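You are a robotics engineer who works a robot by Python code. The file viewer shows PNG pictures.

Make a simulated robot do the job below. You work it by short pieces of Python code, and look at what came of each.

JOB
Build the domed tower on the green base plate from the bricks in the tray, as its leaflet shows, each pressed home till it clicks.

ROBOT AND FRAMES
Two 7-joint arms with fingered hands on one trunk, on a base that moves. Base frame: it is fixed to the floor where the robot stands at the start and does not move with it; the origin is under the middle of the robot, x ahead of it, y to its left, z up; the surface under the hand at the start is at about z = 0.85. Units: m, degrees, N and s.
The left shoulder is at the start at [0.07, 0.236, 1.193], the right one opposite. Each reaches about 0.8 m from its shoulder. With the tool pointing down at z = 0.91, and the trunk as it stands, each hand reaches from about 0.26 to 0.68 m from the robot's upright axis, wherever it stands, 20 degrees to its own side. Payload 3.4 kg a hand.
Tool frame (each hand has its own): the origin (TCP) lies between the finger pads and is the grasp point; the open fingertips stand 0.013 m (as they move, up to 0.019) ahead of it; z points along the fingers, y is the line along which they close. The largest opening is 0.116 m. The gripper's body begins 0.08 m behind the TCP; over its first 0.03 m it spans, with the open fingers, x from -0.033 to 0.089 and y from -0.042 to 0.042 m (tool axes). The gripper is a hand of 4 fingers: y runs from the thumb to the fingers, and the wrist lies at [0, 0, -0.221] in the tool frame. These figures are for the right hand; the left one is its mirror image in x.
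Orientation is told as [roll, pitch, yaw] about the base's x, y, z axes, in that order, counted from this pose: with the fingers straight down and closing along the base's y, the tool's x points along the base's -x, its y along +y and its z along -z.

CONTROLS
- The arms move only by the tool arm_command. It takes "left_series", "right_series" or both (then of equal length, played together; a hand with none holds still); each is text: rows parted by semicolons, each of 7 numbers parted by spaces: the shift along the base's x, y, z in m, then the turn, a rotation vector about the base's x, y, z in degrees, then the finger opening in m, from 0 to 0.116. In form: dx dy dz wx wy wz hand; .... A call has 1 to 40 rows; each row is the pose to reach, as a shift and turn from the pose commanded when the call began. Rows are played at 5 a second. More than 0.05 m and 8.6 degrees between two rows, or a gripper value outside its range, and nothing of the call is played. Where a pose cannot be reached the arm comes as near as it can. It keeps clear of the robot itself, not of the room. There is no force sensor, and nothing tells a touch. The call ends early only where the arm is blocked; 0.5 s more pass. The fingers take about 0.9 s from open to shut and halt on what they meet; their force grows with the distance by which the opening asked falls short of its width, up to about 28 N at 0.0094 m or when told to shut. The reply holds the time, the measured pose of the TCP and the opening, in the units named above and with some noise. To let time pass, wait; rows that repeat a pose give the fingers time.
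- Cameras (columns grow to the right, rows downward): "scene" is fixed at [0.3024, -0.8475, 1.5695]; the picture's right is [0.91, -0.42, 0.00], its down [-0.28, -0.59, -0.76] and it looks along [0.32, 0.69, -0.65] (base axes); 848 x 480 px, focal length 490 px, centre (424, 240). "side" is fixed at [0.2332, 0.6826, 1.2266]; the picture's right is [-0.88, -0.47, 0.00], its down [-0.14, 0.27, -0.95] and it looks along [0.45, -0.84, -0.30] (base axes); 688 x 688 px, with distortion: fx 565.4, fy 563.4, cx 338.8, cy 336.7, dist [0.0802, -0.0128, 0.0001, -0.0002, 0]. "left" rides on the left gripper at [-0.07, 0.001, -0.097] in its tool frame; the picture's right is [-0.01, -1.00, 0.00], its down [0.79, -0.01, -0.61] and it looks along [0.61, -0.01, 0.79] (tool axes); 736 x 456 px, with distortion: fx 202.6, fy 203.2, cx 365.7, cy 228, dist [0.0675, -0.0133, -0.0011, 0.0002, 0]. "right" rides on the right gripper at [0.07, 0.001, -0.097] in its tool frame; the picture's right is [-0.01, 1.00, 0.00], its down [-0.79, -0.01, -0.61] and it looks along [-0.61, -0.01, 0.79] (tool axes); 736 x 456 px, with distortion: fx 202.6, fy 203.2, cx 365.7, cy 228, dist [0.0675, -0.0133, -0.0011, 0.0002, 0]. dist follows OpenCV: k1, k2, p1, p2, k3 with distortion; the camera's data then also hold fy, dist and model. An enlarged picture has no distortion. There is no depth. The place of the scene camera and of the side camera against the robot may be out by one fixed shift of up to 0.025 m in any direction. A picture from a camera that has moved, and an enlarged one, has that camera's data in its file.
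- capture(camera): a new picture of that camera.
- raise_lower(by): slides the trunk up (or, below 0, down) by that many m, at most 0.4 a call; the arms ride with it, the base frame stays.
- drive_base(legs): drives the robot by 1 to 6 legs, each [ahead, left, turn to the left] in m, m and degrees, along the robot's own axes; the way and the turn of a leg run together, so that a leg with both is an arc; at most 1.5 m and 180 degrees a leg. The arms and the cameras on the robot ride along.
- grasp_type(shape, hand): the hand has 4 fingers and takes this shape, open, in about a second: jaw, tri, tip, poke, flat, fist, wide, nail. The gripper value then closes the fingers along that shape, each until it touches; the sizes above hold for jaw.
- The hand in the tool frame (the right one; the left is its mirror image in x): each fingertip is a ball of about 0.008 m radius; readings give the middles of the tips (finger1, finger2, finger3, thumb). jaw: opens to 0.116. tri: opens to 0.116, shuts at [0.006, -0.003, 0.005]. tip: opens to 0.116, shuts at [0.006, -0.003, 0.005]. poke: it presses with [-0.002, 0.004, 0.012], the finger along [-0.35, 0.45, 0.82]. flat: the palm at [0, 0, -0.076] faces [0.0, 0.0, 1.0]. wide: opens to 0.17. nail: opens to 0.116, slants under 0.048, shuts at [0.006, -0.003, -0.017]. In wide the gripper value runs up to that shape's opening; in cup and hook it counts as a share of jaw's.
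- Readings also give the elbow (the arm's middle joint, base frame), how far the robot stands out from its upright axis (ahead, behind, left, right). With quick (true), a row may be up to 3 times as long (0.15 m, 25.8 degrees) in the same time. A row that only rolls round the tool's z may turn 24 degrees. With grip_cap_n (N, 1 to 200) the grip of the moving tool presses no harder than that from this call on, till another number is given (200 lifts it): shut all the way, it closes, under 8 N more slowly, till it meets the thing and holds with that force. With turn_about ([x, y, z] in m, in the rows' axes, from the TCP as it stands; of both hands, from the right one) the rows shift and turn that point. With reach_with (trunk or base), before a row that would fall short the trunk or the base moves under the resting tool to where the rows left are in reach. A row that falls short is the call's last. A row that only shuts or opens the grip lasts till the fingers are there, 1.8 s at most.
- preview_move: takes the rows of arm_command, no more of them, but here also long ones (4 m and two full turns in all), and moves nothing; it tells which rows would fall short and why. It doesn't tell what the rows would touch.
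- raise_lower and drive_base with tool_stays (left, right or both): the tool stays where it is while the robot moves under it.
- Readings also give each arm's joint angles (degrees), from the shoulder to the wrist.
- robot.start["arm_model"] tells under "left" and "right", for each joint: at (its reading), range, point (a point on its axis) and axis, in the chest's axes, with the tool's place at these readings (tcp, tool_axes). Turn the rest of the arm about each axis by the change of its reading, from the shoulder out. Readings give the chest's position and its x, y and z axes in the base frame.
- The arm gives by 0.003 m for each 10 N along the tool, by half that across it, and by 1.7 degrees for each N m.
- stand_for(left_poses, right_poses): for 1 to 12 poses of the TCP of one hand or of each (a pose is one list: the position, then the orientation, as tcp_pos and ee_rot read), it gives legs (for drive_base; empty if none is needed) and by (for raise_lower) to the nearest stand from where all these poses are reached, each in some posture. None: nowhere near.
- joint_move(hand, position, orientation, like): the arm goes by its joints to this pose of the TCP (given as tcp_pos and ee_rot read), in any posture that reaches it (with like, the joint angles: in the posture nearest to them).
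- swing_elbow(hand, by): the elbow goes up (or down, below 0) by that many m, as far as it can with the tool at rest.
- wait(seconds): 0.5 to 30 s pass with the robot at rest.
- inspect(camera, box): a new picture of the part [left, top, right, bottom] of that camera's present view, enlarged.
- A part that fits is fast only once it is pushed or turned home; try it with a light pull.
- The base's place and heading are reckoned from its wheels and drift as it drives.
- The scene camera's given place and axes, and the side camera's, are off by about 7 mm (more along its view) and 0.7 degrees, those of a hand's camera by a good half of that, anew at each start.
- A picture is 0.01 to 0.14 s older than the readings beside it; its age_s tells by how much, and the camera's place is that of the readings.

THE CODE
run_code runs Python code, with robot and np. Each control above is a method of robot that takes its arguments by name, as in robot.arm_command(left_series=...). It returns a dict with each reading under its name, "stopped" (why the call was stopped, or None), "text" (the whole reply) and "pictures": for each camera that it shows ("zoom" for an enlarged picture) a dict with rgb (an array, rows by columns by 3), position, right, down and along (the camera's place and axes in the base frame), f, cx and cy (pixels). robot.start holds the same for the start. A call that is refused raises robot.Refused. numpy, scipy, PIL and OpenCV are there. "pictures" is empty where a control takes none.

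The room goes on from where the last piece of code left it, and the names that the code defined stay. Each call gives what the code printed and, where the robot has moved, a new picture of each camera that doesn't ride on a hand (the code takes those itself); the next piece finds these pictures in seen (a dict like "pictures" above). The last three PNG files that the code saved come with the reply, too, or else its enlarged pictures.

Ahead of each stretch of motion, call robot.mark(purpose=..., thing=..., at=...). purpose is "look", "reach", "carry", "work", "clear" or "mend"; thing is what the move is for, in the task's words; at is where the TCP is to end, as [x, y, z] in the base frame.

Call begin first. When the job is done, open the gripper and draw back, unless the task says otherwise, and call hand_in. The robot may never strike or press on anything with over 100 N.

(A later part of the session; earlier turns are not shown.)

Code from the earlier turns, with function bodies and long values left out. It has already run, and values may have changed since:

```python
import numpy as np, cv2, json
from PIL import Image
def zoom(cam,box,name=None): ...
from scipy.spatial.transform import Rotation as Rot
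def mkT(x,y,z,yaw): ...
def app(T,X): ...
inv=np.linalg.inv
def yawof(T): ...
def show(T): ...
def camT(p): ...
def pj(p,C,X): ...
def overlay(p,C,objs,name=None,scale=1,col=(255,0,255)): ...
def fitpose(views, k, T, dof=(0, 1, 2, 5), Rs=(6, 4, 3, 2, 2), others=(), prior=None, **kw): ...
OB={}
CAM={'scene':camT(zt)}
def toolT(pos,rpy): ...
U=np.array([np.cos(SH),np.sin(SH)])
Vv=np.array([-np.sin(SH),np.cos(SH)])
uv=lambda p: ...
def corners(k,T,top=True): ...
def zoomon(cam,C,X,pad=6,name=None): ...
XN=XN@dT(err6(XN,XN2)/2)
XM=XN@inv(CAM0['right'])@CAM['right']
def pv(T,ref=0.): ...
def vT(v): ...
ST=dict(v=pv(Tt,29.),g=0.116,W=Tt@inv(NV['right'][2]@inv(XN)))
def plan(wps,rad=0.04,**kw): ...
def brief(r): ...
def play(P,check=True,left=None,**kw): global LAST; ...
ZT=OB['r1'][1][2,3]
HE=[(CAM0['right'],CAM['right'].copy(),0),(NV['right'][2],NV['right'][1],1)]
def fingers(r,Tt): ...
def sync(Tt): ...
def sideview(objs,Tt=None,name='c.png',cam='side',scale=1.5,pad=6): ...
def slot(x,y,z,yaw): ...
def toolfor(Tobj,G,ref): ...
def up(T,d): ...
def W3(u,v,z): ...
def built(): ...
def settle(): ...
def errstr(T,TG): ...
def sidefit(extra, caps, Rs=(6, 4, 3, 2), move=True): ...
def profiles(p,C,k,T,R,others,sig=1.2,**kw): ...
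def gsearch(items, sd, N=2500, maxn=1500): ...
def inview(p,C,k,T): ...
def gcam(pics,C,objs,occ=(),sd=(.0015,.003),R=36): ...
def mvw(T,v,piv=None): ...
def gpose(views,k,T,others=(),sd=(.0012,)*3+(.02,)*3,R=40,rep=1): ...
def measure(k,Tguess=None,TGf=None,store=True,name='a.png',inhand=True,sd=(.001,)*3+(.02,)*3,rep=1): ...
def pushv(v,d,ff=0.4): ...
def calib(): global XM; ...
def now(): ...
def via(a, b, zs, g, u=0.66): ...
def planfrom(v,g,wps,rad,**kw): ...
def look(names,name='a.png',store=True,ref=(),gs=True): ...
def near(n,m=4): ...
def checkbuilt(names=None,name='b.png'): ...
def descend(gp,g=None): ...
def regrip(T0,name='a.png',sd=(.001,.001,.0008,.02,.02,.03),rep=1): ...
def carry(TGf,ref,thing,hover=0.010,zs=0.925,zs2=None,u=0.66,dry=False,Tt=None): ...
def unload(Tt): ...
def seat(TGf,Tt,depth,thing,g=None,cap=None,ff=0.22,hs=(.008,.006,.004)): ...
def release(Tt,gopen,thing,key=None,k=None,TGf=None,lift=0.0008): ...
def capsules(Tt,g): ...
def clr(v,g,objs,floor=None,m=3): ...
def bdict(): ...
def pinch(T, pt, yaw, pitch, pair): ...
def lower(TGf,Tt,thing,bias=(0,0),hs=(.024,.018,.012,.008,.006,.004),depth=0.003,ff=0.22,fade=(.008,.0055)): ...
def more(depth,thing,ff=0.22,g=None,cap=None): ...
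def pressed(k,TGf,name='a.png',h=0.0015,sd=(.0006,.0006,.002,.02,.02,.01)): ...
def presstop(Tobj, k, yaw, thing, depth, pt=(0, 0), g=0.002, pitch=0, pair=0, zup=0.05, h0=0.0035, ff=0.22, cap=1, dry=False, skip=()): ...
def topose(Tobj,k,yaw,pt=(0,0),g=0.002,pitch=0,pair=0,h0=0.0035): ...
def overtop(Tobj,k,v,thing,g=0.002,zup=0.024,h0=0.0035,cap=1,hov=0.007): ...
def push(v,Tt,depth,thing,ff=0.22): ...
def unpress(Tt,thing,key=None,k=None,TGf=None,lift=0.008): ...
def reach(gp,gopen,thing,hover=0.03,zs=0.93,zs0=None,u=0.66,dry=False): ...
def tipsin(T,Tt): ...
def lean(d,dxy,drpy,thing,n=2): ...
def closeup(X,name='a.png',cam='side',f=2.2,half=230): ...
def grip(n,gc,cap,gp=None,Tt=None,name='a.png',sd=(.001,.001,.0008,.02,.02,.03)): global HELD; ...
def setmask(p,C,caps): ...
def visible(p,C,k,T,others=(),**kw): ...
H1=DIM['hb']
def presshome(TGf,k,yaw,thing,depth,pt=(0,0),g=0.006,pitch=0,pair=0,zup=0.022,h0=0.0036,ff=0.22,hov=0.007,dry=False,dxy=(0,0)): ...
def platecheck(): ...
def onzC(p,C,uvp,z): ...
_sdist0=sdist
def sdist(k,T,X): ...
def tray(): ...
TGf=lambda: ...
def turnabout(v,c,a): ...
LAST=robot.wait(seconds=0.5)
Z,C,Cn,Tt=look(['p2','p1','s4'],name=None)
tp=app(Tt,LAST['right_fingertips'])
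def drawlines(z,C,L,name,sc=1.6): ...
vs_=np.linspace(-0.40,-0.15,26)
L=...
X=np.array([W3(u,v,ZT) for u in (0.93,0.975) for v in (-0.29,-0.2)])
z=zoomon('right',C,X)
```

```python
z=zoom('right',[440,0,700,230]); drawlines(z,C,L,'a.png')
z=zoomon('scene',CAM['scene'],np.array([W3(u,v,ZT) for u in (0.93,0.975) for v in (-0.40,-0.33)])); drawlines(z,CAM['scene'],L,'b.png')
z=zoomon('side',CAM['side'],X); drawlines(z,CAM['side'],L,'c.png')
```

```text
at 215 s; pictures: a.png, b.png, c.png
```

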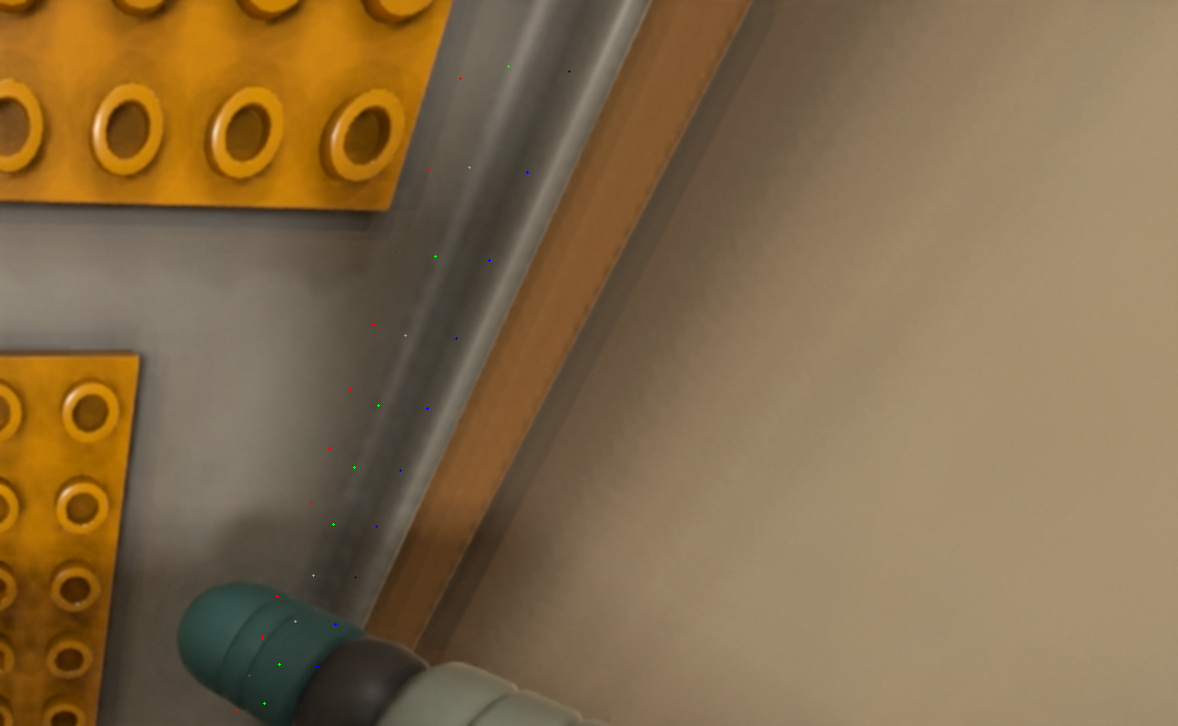

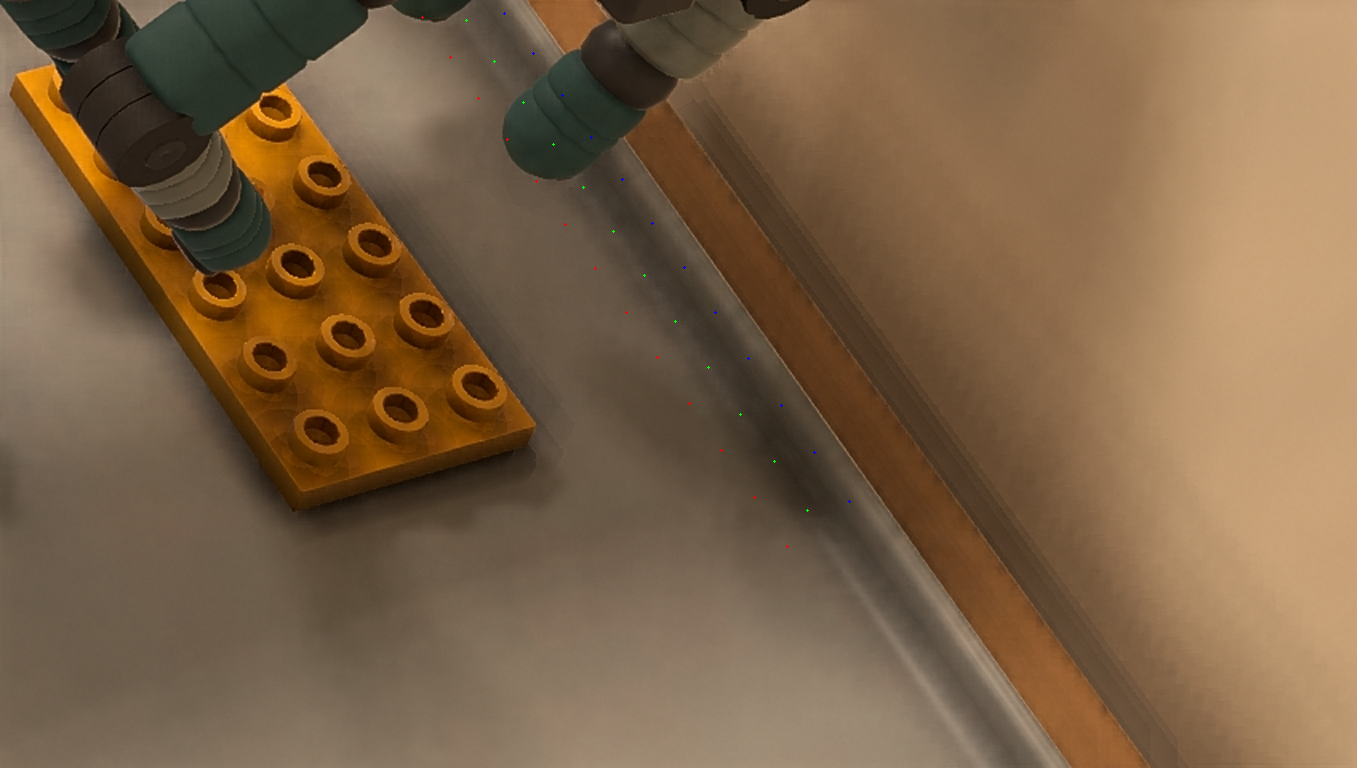

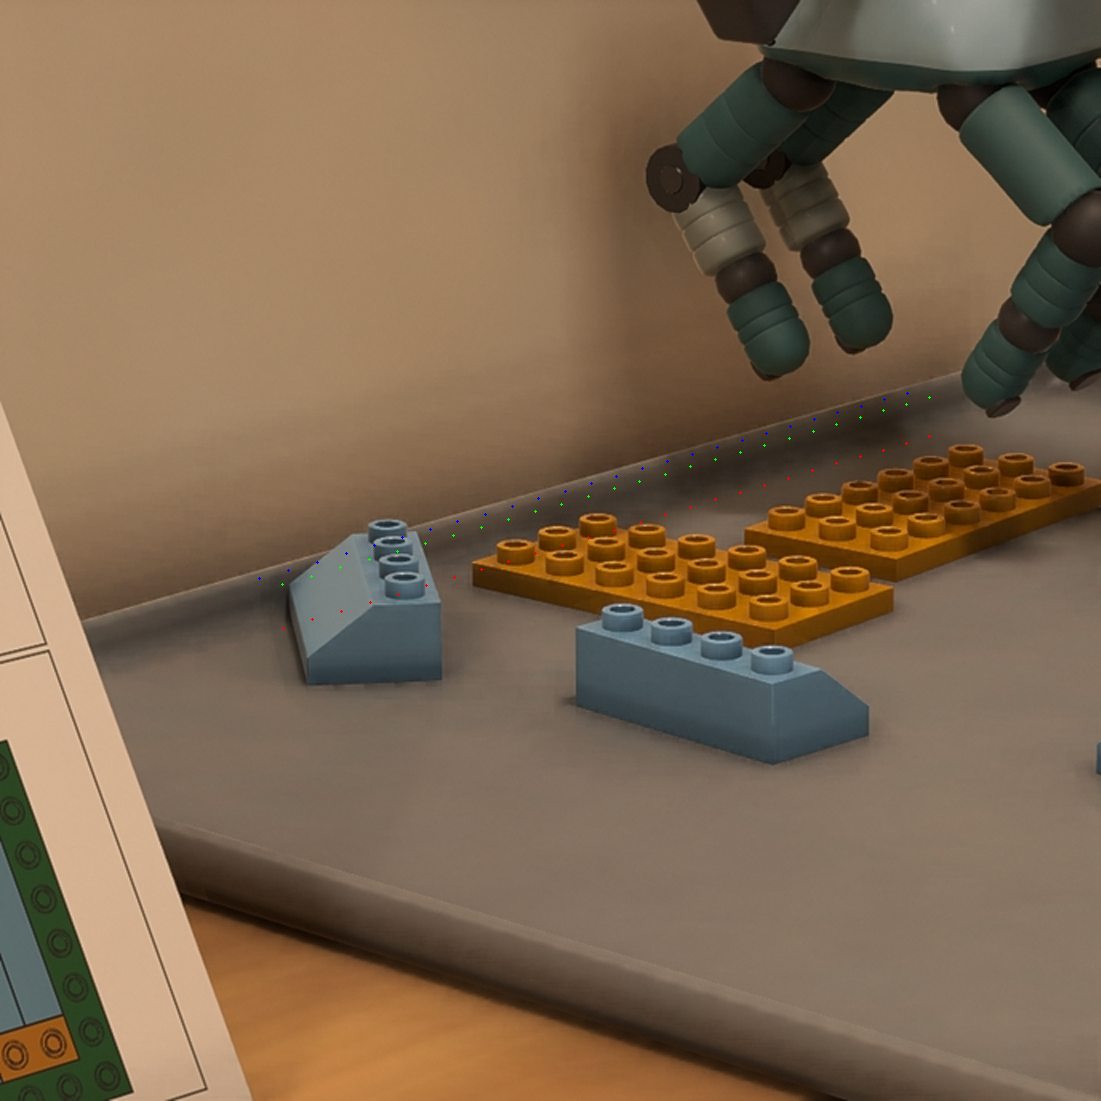

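```python
za=zoom('right',[440,0,700,230]); zb=zoomon('scene',CAM['scene'],np.array([W3(u,v,ZT) for u in (0.93,0.975) for v in (-0.40,-0.33)])); zc=zoomon('side',CAM['side'],X)
for nm,z,Cc,pts in (('hand',za,C,[(650,0),(365,620)]),('scene',zb,CAM['scene'],[(530,0),(1068,768)]),('side',zc,CAM['side'],[(84,621),(950,374)])):
    print(nm,[[uv(onzC(z,Cc,np.array(q)/1.6,ZT+h)).round(4).tolist() for q in pts] for h in (0.008,0.012)])
print('floor edge',[uv(onzC(za,C,np.array(q)/1.6,ZT+0.001)).round(4) for q in [(550,0),(430,280)]],[uv(onzC(zb,CAM['scene'],np.array(q)/1.6,ZT+0.001)).round(4) for q in [(830,555),(990,768)]])
Image.fromarray(za['rgb'][:1,:1]).save('a.png')
```

```text
hand [[[0.9691, -0.2328], [0.9686, -0.3204]], [[0.9665, -0.2336], [0.966, -0.3184]]]
scene [[[0.9697, -0.2865], [0.9681, -0.452]], [[0.9668, -0.2891], [0.9652, -0.4537]]]
side [[[0.9732, -0.1038], [0.9729, -0.4344]], [[0.9629, -0.0945], [0.9626, -0.4214]]]
floor edge [array([ 0.9607, -0.2322]), array([ 0.9591, -0.2634])] [array([ 0.9585, -0.4039]), array([ 0.9604, -0.446 ])]
at 215 s; pictures: none, as the robot has not moved
```

```python
print('shelf back edge',[uv(onzC(za,C,np.array(q)/1.6,0.85)).round(4) for q in [(752,0),(412,650)]],[uv(onzC(zb,CAM['scene'],np.array(q)/1.6,0.85)).round(4) for q in [(597,0),(1148,768)]])
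def sdist(k,T,X):
    if k!='rim': return _sdist0(k,T,X)
    u=X[:,:2]@U; v=X[:,:2]@Vv; a=abs(u-0.737)-0.228; b=abs(v+0.239)-0.234
    d=np.where((a>0)|(b>0),np.hypot(np.maximum(a,0),np.maximum(b,0)),-np.maximum(a,b))
    return np.hypot(d,np.maximum(X[:,2]-(ZT+0.007),0))-0.004
z=zoomon('scene',CAM['scene'],app(Tt,[[-.06,0,-.12],[0,0,-.2],[0,0,-.08]]))
L=[(app(Tt,[[x,y,zz] for zz in np.linspace(-.16,-.08,9) for y in (-.012,.012)]),col) for x,col in ((-.05,(255,0,0)),(-.06,(0,255,0)),(-.07,(0,0,255)))]
drawlines(z,CAM['scene'],L,'a.png')
print(toolT([0,0,0],[0,-7,0])[:3,:3]@[-.019,0,0])
```

```text
shelf back edge [array([ 0.992 , -0.2293]), array([ 0.9914, -0.3345])] [array([ 0.9922, -0.2804]), array([ 0.9909, -0.4492])]
[0.0189 0.     0.0023]
at 215 s; pictures: a.png
```

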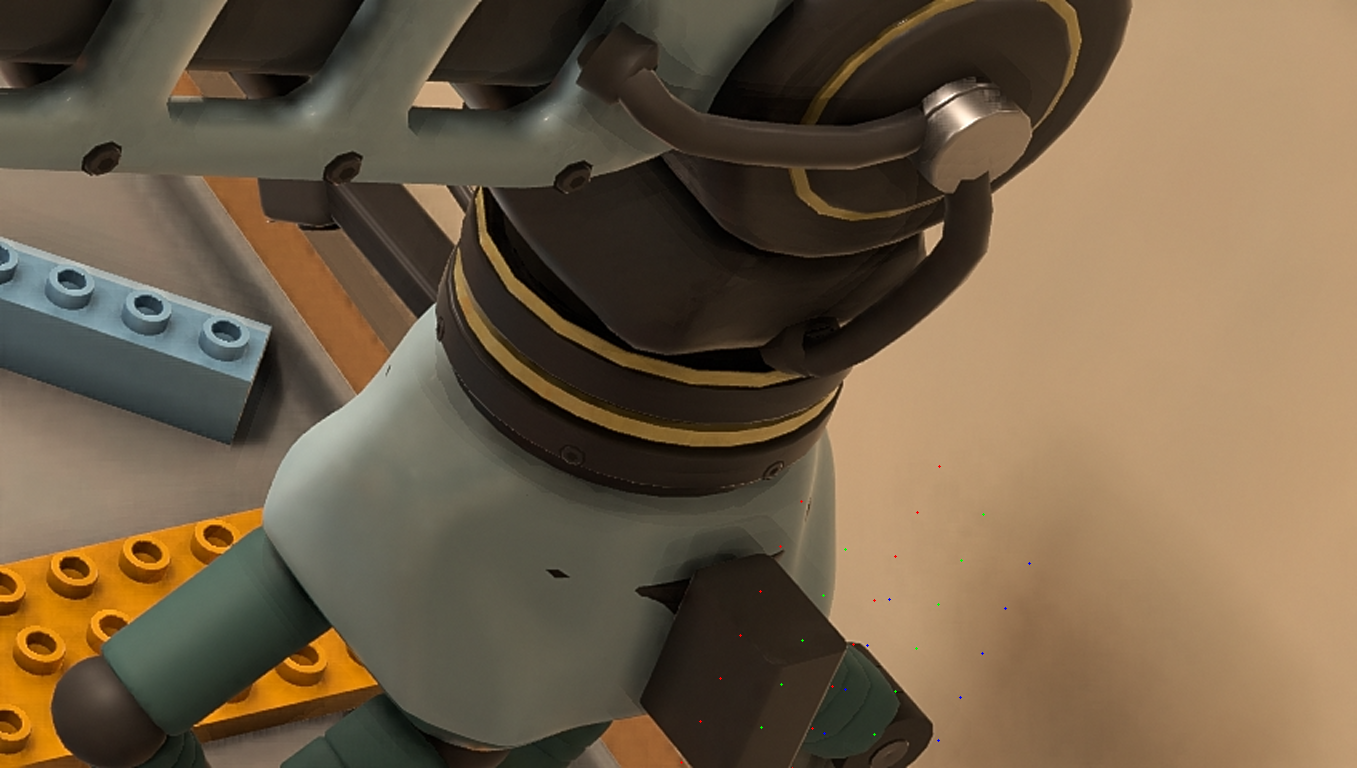

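```python
print(clr(ST['v'],0.116,tray()))
T=OB['p1'][1]; gp=pinch(T,[0,0,0.009],yawof(T),0,0)
robot.mark(purpose='reach',thing='yellow plate',at=list(gp[:3]))
LAST=robot.grasp_type(shape='jaw',hand='right'); brief(LAST); ST['g']=0.116
v0=ST['v'].copy(); vm=v0+(gp-v0)*0.5; vm[2]=0.899
P=plan([np.r_[vm,0.052],np.r_[gp[:2],0.895,gp[3:],0.052],np.r_[gp+[0,0,.012,0,0,0],0.052]],rad=0.01,ramp=(2,2))
P=np.r_[P,[np.r_[gp+[0,0,h,0,0,0],0.052] for h in (.007,.003,0.0005)]]
print(len(P),[clr(p[:6],p[6],tray(),m=1)[0] for p in P])
play(P,grip_cap_n=20)
Z,C,Cn,Tt=look(near('p1'),name=None); tipsin(OB['p1'][1],Tt)
Image.fromarray(overlay(Z[0],C,[tuple(OB['p1'])])).save('a.png')
```

```text
[(10.5, 's4'), (15.1, 'rim'), (42.6, 'p2')]
t 216.4 stopped None tcp [0.8047, -0.5166, 0.8945] [-0.3, -0.1, -99.0] gap 0.1125 q [42.4, 92.4, -63.5, 54.0, 104.1, -74.3, -2.3] chest z 1.1946
 tips [[0.0184, 0.0624, 0.0051], [-0.019, 0.0635, 0.0055], [-0.0189, -0.0624, 0.005], [0.0189, -0.0655, 0.0057]]
17 [(10.0, 's4'), (13.0, 's4'), (16.5, 's4'), (19.2, 'p1'), (18.6, 'p1'), (19.1, 'p2'), (19.1, 'p1'), (18.9, 'p1'), (18.2, 'p1'), (17.6, 'p1'), (16.9, 'p1'), (16.1, 'p2'), (15.0, 'p2'), (8.4, 'p2'), (5.1, 'p2'), (3.5, 'p2'), (2.4, 'p2')]
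t 220.2 stopped None tcp [0.8308, -0.4286, 0.8691] [0.4, -0.1, -10.6] gap 0.0512 q [41.8, 87.1, -59.1, 63.5, 96.2, -73.4, -75.8] chest z 1.1946
 tips [[0.0197, 0.034, 0.0056], [-0.0195, 0.034, 0.0053], [-0.0197, -0.0322, 0.0051], [0.0173, -0.0337, 0.0054]]
["right joints allow a turn about the tool's z of: [240.0, -90.0]"]
cam vs guess [-0.89  1.7  -0.21  0.08 -0.05  0.45] 0.249 {'n': 2166, 'med': 0.6, 'sd': array([0.09, 0.13, 0.06, 0.06, 0.04, 0.02])}
tool-cmd [ 1.43 -1.57 -0.21  0.64 -0.01 -0.33]
tips in piece [[-17.8, 32.9, 8.9], [21.4, 32.7, 9.2], [21.2, -33.5, 8.6], [-15.8, -34.8, 8.3]]
at 220 s; pictures: scene, side, a.png
```

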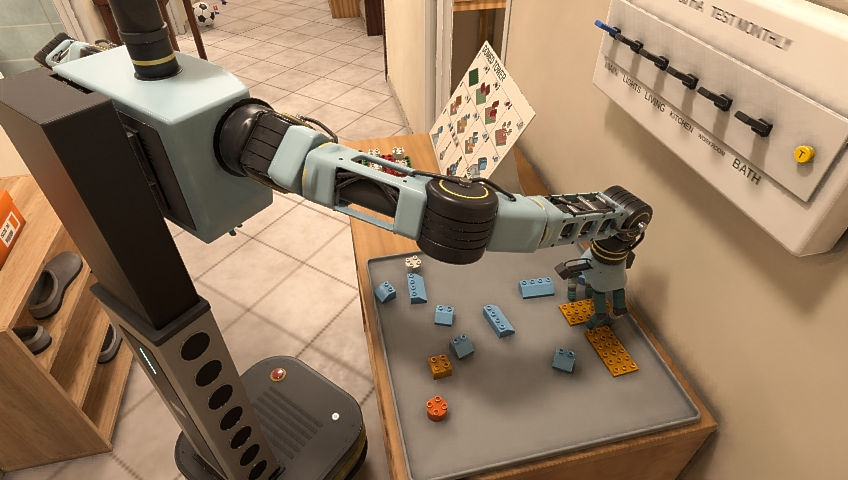

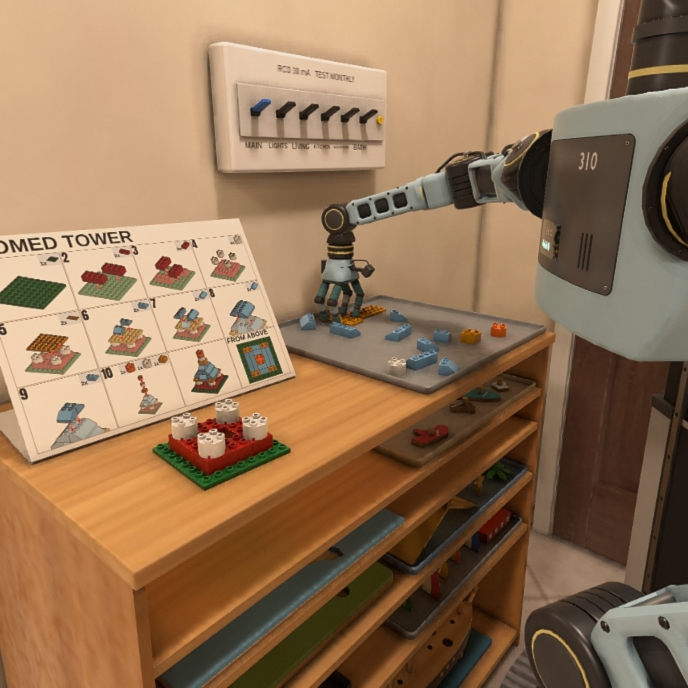

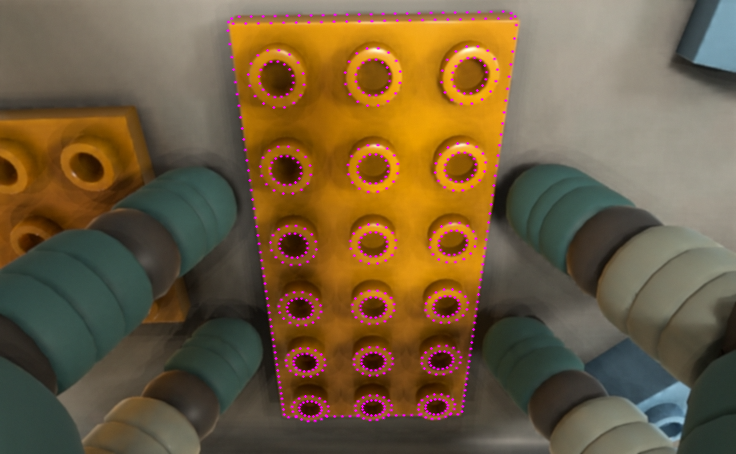

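```python
HE.pop()
def refitpiece(n,others,name='a.png'):
    it=OB.pop(n); 
    try: Z,C,Cn,Tt=look(others,name=None,store=False)
    finally: OB[n]=it
    k,T0=it; z=zoomon('right',C,corners(k,T0),pad=10); setmask(z,C,fingers(LAST,Tt))
    T,s=gpose([(z,C)],k,T0,sd=(.0012,.0012,1e-6,1e-6,1e-6,.025)); T,i=fitpose([(z,C)],k,T,Rs=(4,3,2,2),step=0.001)
    print(n,'moved',errstr(T,T0),round(s,3),i); OB[n]=[k,T]
    if name: overlay(z,C,[(k,T)],name,scale=1.2)
    return T,Tt
T,Tt=refitpiece('p1',['p2','L3','L4'],name=None); tipsin(T,Tt)
sync(Tt); gp=pinch(T,[0.001,0,0.0062],yawof(T),0,0); print(gp-ST['v'])
play(np.array([np.r_[gp+[0,0,.0015,0,0,0],0.052],np.r_[gp,0.052],np.r_[gp,0.040]]),check=False,grip_cap_n=1)
k,T0=OB.pop('p1'); HELD=[k,None,'p1',T0]; T,Tt=regrip(T0)
```

```text
cam vs guess [-0.2   0.91 -1.03  0.1   0.    0.05] 0.334 {'n': 751, 'med': 0.3, 'sd': array([0.13, 0.19, 0.09, 0.12, 0.04, 0.03])}
tool-cmd [ 0.44 -0.58 -0.07  0.43  0.01  0.02]
p1 moved d(mm) -1.25 0.58 0.18  rot -0.00 -0.00 -0.03 0.359 [(900, 900, 0.32)]
tips in piece [[-18.0, 32.8, 8.7], [21.2, 32.8, 9.0], [21.4, -33.4, 8.7], [-15.6, -34.9, 8.4]]
[-0.0005  0.0013 -0.003  -0.4346 -0.0099 -0.0532]
t 221.3 stopped None tcp [0.8298, -0.4252, 0.8682] [-0.3, -0.3, -10.6] gap 0.0454 q [41.6, 87.3, -59.2, 64.6, 95.5, -72.9, -74.6] chest z 1.1941
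 tips [[0.0193, 0.0316, 0.0054], [-0.0187, 0.031, 0.0047], [-0.0193, -0.0297, 0.0054], [0.0188, -0.0311, 0.0044]]
["right joints allow a turn about the tool's z of: [240.0, -90.0]"]
moved d(mm) 0.14 1.87 -0.13  rot 0.01 -0.19 0.84 0.319 [(854, 855, 0.28)]
in hand [0.0005 0.0009 0.0130 | -179.79 -0.16 179.27] tool-cmd [-0.06  1.05  1.84 -0.22 -0.36  0.11]
[[-18.5, 31.0, 7.4], [19.5, 29.9, 8.2], [19.3, -30.8, 7.7], [-18.8, -31.7, 8.6]]
at 221 s; pictures: scene, side, a.png
```

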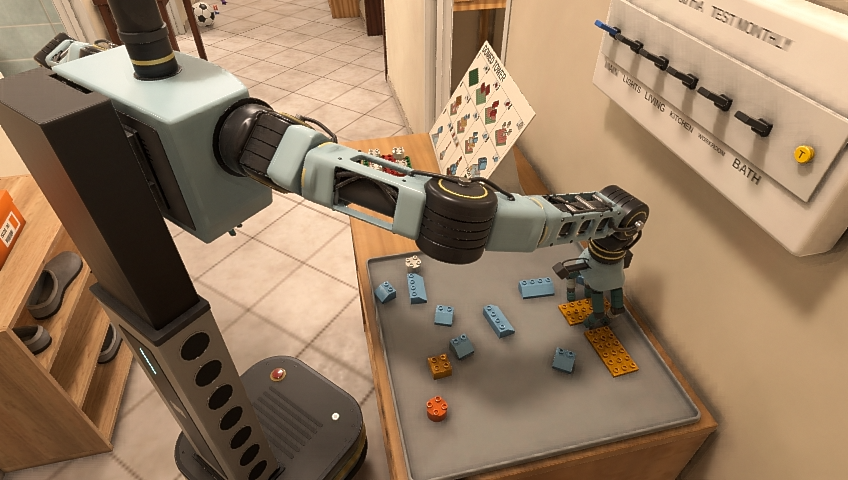

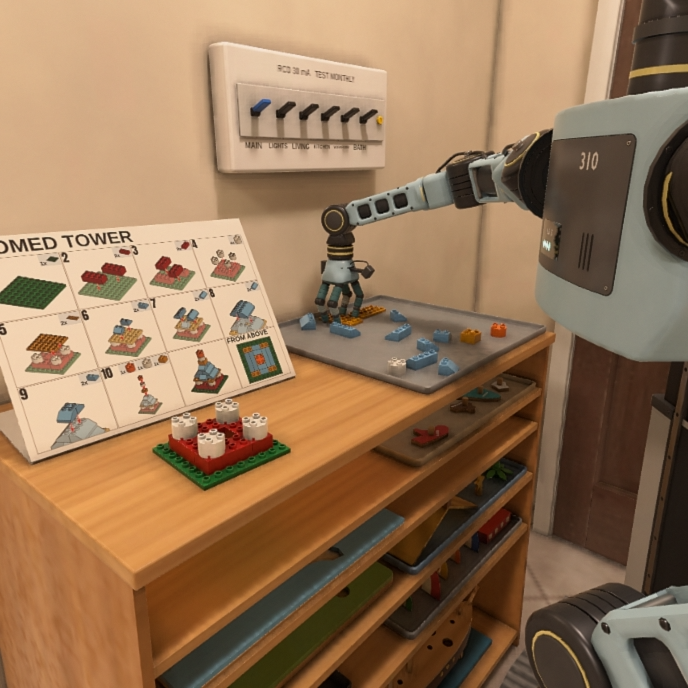

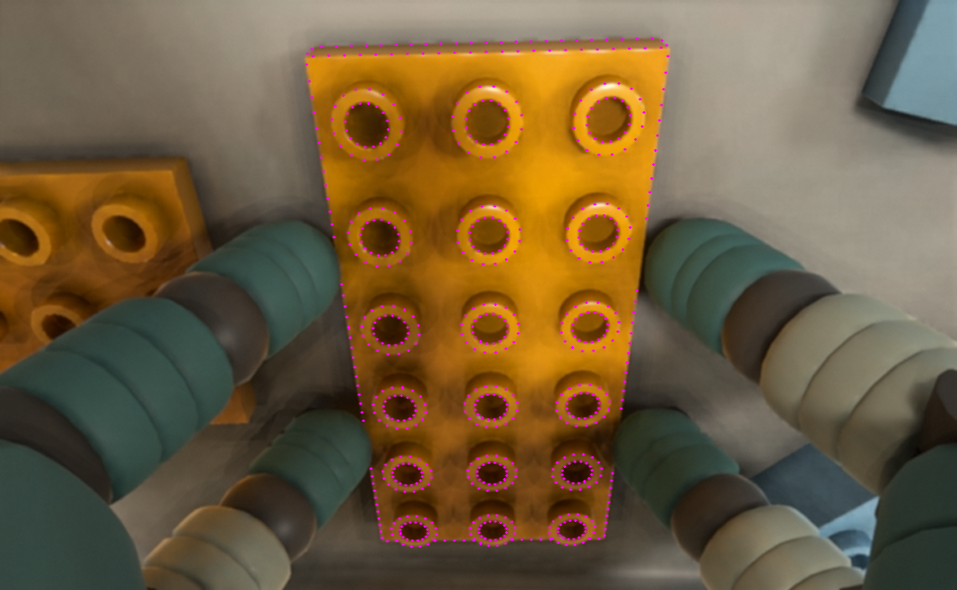

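```python
print(uv(T[:3,3]))
G=HELD[1]; Tp=mkT(T[0,3],T[1,3],ZT,yawof(T)); u0=uv(T[:3,3])[0]; du=0.9715-0.0477-u0
def platepose(du_,h,pitch):
    N=Tp.copy(); N[:2,3]+=du_*U; N[2,3]+=h; N[:3,:3]=N[:3,:3]@Rot.from_euler('y',pitch,degrees=True).as_matrix(); return N
off=ST['v']-pv(Tt,ST['v'][5]); off[2]=0; off[3:]=0
P=[np.r_[toolfor(platepose(a*du,h,p),G,-10)+off,0.040] for a,h,p in ((0.02,.006,-.5),(.25,.012,-4),(.72,.012,-6.5),(.98,.008,-6.5),(1,.005,-6.5))]
print(np.array(P)); print([clr(p[:6],0.046,tray(),m=1)[0] for p in P])
robot.mark(purpose='carry',thing='yellow plate',at=list(P[-1][:3])); play(np.array(P))
T,Tt=regrip(now()@G,sd=(.003,.001,.003,.02,.05,.02),rep=2); print(uv(T[:3,3]),T[2,3]-ZT,show(T))
```

```text
[ 0.8979 -0.2312]
[[  0.8253  -0.426    0.8745  -0.1988  -0.6635 -10.47     0.04  ]
 [  0.8303  -0.4272   0.8805  -0.1542  -4.1632 -10.4719   0.04  ]
 [  0.8416  -0.4298   0.8804  -0.1222  -6.663  -10.4749   0.04  ]
 [  0.8482  -0.4313   0.8764  -0.1222  -6.663  -10.4749   0.04  ]
 [  0.8487  -0.4314   0.8734  -0.1222  -6.663  -10.4749   0.04  ]]
[(7.6, 'p2'), (9.7, 'p2'), (8.6, 'p2'), (5.2, 'L4'), (3.5, 'L4')]
t 222.9 stopped None tcp [0.8531, -0.4318, 0.8743] [-0.5, -6.7, -10.5] gap 0.0396 q [41.4, 87.8, -58.7, 65.3, 93.4, -67.3, -73.7] chest z 1.1941
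 tips [[0.0184, 0.0296, 0.0051], [-0.0194, 0.0291, 0.0047], [-0.0197, -0.0279, 0.0053], [0.0178, -0.0275, 0.0044]]
["right joints allow a turn about the tool's z of: [240.0, -90.0]"]
moved d(mm) 4.44 1.74 -3.96  rot 0.01 2.92 -0.33 0.151 [(561, 826, 0.87)]
in hand [-0.0037 0.0021 0.0174 | -179.43 -3.06 179.60] tool-cmd [-1.03  0.64  0.19 -0.5   0.02  0.1 ]
[[-22.5, 27.8, 10.9], [15.2, 27.0, 13.3], [15.1, -30.0, 13.2], [-22.4, -29.3, 12.1]]
[ 0.9275 -0.2306] 0.0012193888109746087 [0.8536 -0.4299 0.8567 | -0.10 -3.58 -10.01]
at 223 s; pictures: scene, side, a.png
```

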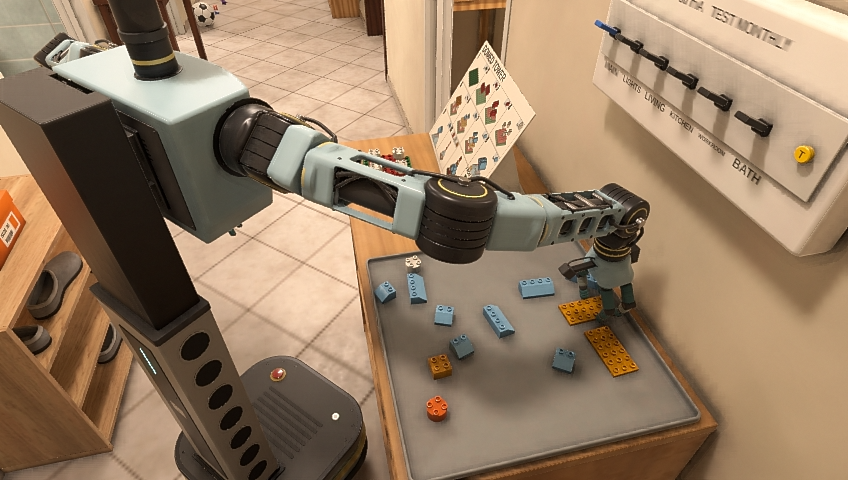

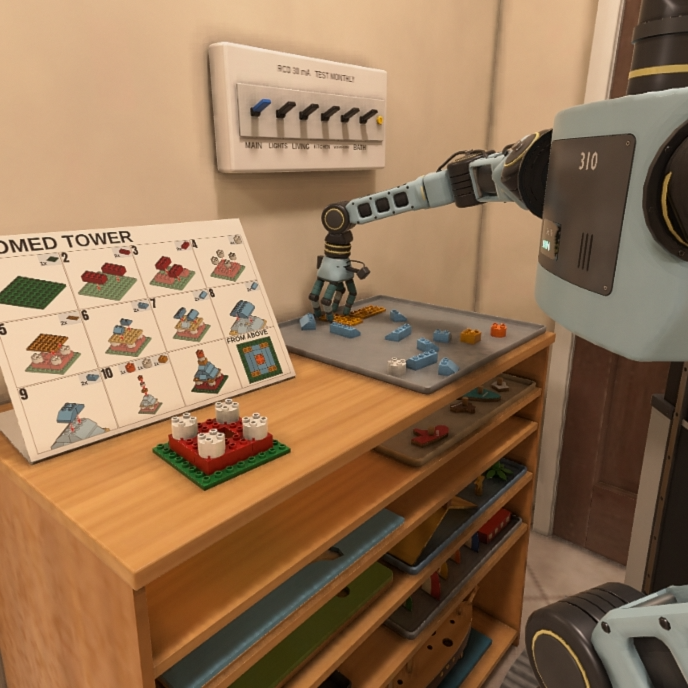

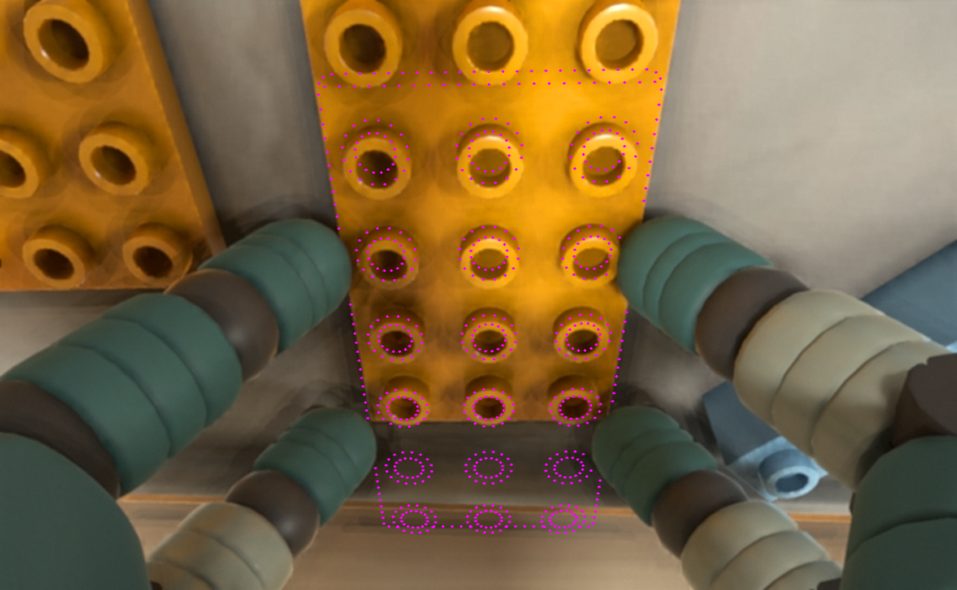

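```python
OB['p1']=['p36',Tp.copy()]
T,Tt=refitpiece('p1',['p2','L3','L4'],name='a.png'); tipsin(T,Tt); print(uv(T[:3,3]),yawof(T))
T2=OB['p2'][1]
for g in (0.100,0.102,0.104):
    gp=pinch(T2,[0,0,0.0075],yawof(T2)+90,0,0); print(g,clr(gp,g,tray(),floor=ZT,m=5))
```

```text
cam vs guess [ 0.03  0.34 -0.22 -0.11  0.08  0.09] 0.347 {'n': 804, 'med': 0.26, 'sd': array([0.1 , 0.18, 0.07, 0.1 , 0.03, 0.02])}
tool-cmd [-0.75  0.8   0.73 -0.38 -0.09  0.08]
p1 moved d(mm) -0.58 -0.57 0.06  rot 0.00 0.00 -0.28 0.383 [(839, 859, 0.35)]
tips in piece [[7.4, 27.7, 11.1], [44.9, 27.0, 16.0], [44.8, -30.0, 15.9], [7.5, -29.4, 12.4]]
[ 0.8972 -0.2317] -10.023660305358419
0.1 [(-0.5, 'floor'), (2.4, 'p2'), (3.3, 'p1'), (37.1, 'rim'), (65.8, 's4')]
0.102 [(-0.5, 'floor'), (2.3, 'p1'), (3.4, 'p2'), (37.0, 'rim'), (66.5, 's4')]
0.104 [(-0.5, 'floor'), (1.3, 'p1'), (4.4, 'p2'), (36.9, 'rim'), (66.8, 's4')]
at 223 s; pictures: a.png
```

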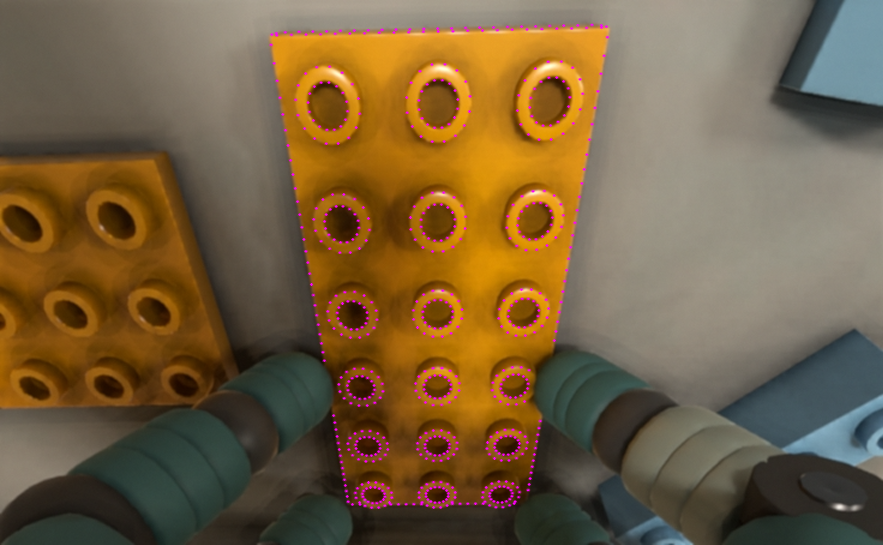

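```python
sync(Tt); v0=ST['v'].copy(); gp=pinch(T2,[0,0.0,0.0078],yawof(T2)+90,0,0); g=0.101
P=plan([np.r_[v0[:2]-0.006*U,0.887,v0[3:],0.046],np.r_[v0[:2]-0.02*U-0.03*Vv,0.895,0,-3,-10,0.06],np.r_[gp[:2],0.893,gp[3:],g],np.r_[gp+[0,0,.012,0,0,0],g]],rad=0.01,ramp=(2,2))
print(len(P),[clr(p[:6],p[6],tray(),m=1)[0] for p in P])
robot.mark(purpose='reach',thing='yellow plate',at=list(gp[:3])); play(P,grip_cap_n=20)
Z,C,Cn,Tt=look(near('p2')); tipsin(T2,Tt)
```

```text
5 [(6.7, 'p1'), (13.8, 'p1'), (14.8, 'p1'), (14.8, 'p1'), (7.5, 'p1')]
t 224.3 stopped None tcp [0.8035, -0.517, 0.8792] [0.2, -0.1, -9.1] gap 0.1005 q [38.0, 91.6, -61.8, 52.9, 106.1, -71.9, -93.0] chest z 1.1937
 tips [[0.0186, 0.0575, 0.0051], [-0.0191, 0.058, 0.0054], [-0.0188, -0.0578, 0.0063], [0.0182, -0.0581, 0.0046]]
["right joints allow a turn about the tool's z of: [260.0, -80.0]"]
cam vs guess [-0.57  0.04 -0.85  0.23  0.1   0.13] 0.356 {'n': 1414, 'med': 0.42, 'sd': array([0.07, 0.18, 0.07, 0.08, 0.03, 0.01])}
tool-cmd [-0.07 -0.81 -0.42  0.43  0.09  0.12]
tips in piece [[-56.7, -18.7, 19.5], [-57.3, 19.0, 19.2], [58.5, 19.0, 17.4], [58.9, -18.0, 19.2]]
at 224 s; pictures: scene, side, a.png
```

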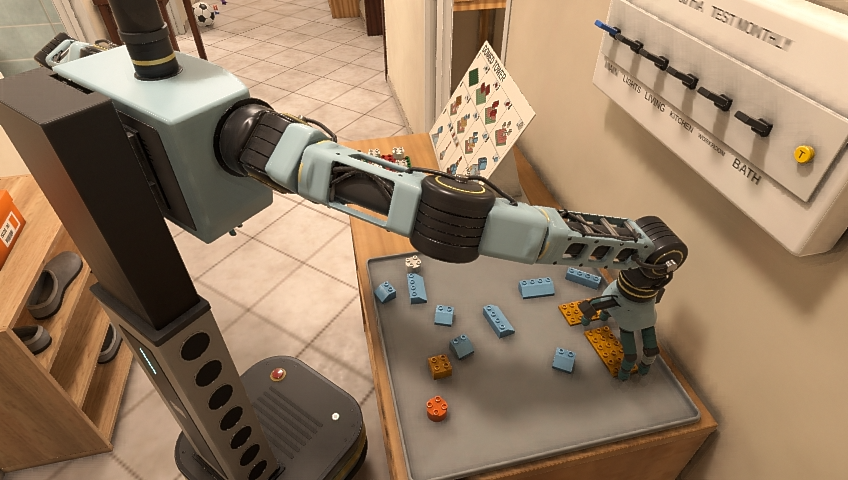

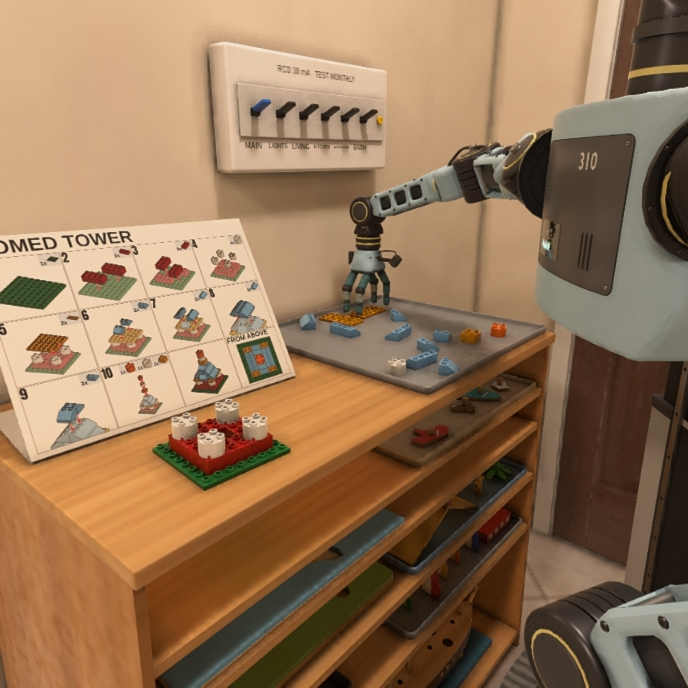

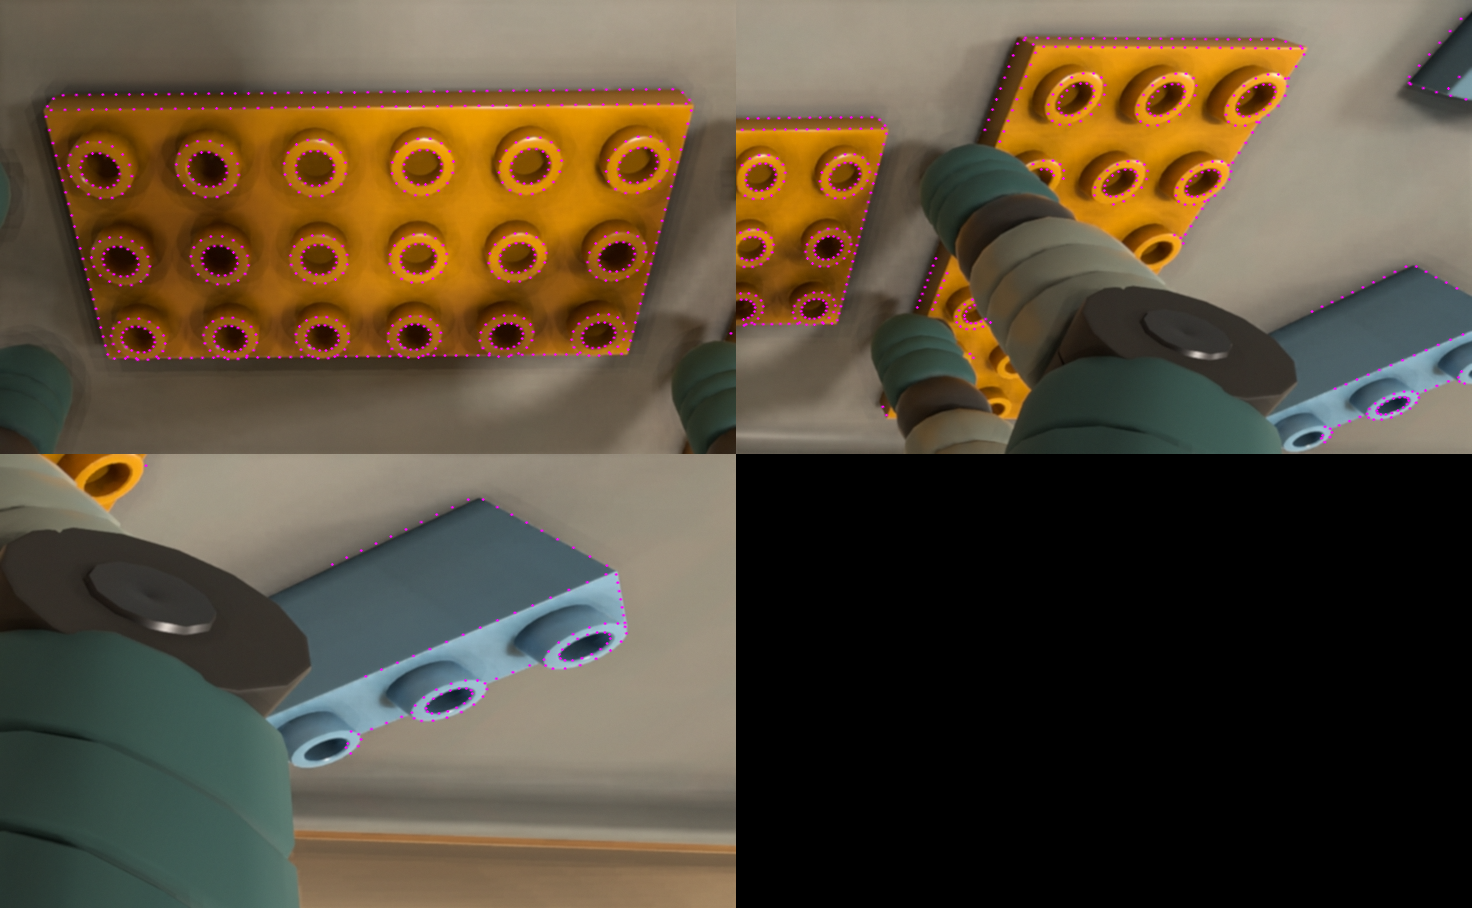

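```python
sync(Tt); g=ST['g']
P=[np.r_[gp+[0,0,h,0,0,0],g] for h in (.007,.003,0.0008)]+[np.r_[gp+[0,0,.0008,0,0,0],0.089]]+[np.r_[pushv(gp,d,0.22),0.089] for d in (0.002,0.0045,0.006)]
play(np.array(P),grip_cap_n=3)
T,Tt=refitpiece('p2',['p1','L4'],name='a.png'); tipsin(T,Tt)
k,T0=OB.pop('p2'); HELD=[k,None,'p2',T0]; T,Tt=regrip(T0,name=None)
```

```text
t 226.8 stopped None tcp [0.8042, -0.5161, 0.8673] [-0.4, -0.5, -9.2] gap 0.0935 q [37.2, 90.0, -62.2, 51.6, 106.0, -70.2, -93.1] chest z 1.1928
 tips [[0.0192, 0.0554, 0.0046], [-0.0187, 0.0544, 0.0034], [-0.0187, -0.0527, 0.0051], [0.0184, -0.0526, 0.0049]]
["right joints allow a turn about the tool's z of: [260.0, -80.0]"]
cam vs guess [ 0.    0.28 -0.38  0.02 -0.14 -0.05] 0.4 {'n': 478, 'med': 0.28, 'sd': array([0.15, 0.24, 0.29, 0.08, 0.07, 0.07])}
tool-cmd [-0.79  1.08  5.62 -0.41 -0.46 -0.03]
p2 moved d(mm) 0.06 2.01 0.38  rot 0.00 -0.00 -0.43 0.281 [(883, 883, 0.27)]
tips in piece [[-53.5, -19.7, 6.7], [-52.8, 18.2, 8.2], [54.3, 18.9, 7.3], [54.5, -18.2, 7.2]]
moved d(mm) 0.07 0.30 -0.46  rot 0.05 -0.21 -0.01 0.364 [(882, 883, 0.27)]
in hand [-0.0001 0.0018 0.0119 | 179.73 -0.30 -89.54] tool-cmd [-0.69  1.34  5.18 -0.28 -0.48  0.01]
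[[-53.5, -19.8, 6.9], [-52.8, 18.1, 8.3], [54.3, 19.0, 7.1], [54.5, -18.1, 7.2]]
at 227 s; pictures: scene, side, a.png
```

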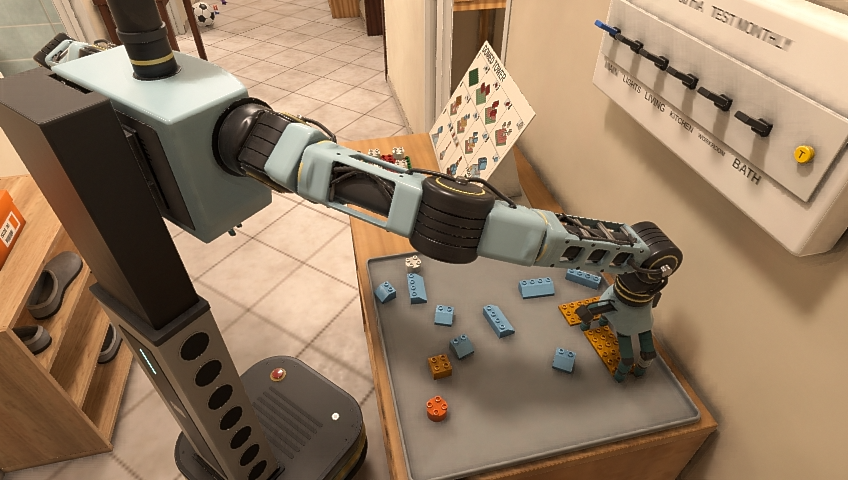

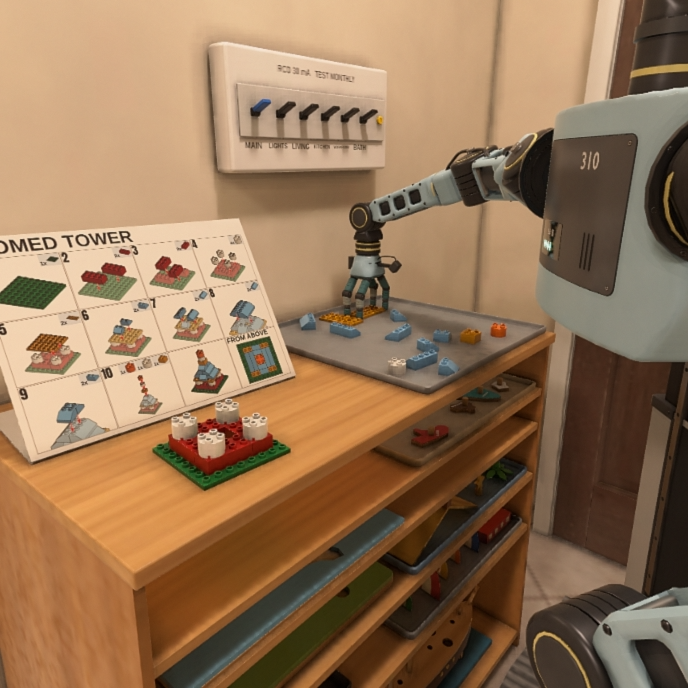

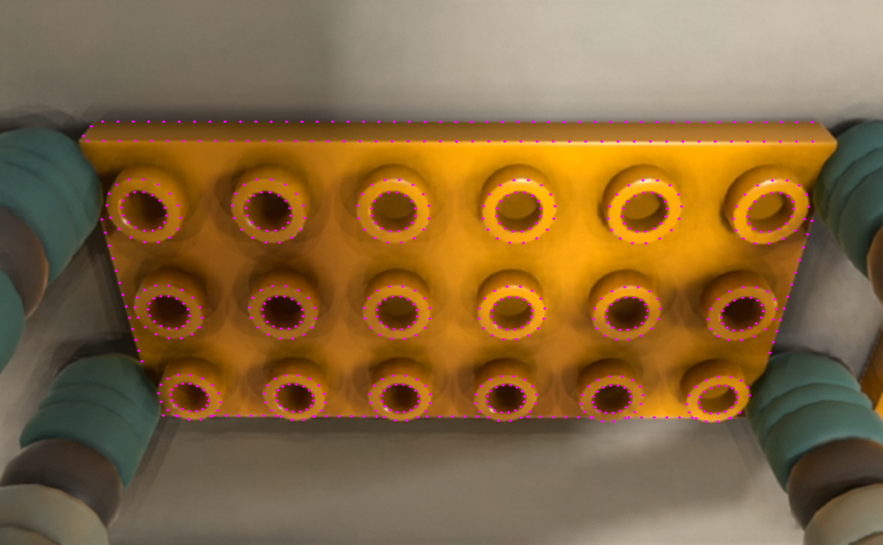

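```python
G=HELD[1].copy(); v0=ST['v'].copy(); vm=pv(Tt,v0[5]); vm[3:]=v0[3:]; g=ST['g']
robot.mark(purpose='carry',thing='yellow plate',at=list(slot(24,0,2*H1+0.013,90)[:3,3]))
play(np.array([np.r_[vm+[0,0,h,0,0,0],g] for h in (-0.001,.008)]),check=False)
Cm=vT(ST['v'])@XM; fr=[]
for i in range(2):
    fr.append(zoomon('right',Cm,corners('p36',vT(ST['v'])@G),pad=25))
for z in fr:
    C=ST['W']@camT(z)@inv(XN)@XM; Tt=C@inv(XM); setmask(z,C,fingers(LAST,Tt)); T0_=Tt@G
    T,s=gpose([(z,C)],'p36',up(T0_,-0.003),sd=(.0006,.0006,.003,.02,.02,.01),rep=2); T,i=fitpose([(z,C)],'p36',T,dof=range(6),Rs=(4,3,2,2),step=0.001,prior=[.003]*3+[.1]*3)
    print(show(inv(Tt)@T),T[2,3]-ZT,i)
overlay(z,C,[('p36',T)],'a.png');
```

```text
t 227.7 stopped None tcp [0.8044, -0.5153, 0.8753] [-0.4, -0.4, -9.1] gap 0.0887 q [37.4, 91.3, -61.7, 53.5, 105.5, -70.9, -92.1] chest z 1.1928
 tips [[0.0188, 0.0516, 0.0058], [-0.0192, 0.0494, 0.0048], [-0.0192, -0.0494, 0.0044], [0.0183, -0.0502, 0.0053]]
["right joints allow a turn about the tool's z of: [260.0, -80.0]"]
[0.0004 0.0008 0.0193 | 179.97 -0.29 -89.22] -0.00015227081249669094 [(871, 871, 0.26)]
[0.0004 0.0008 0.0193 | 179.96 -0.38 -89.26] -0.00012428649695861438 [(873, 873, 0.27)]
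at 228 s; pictures: scene, side, a.png
```

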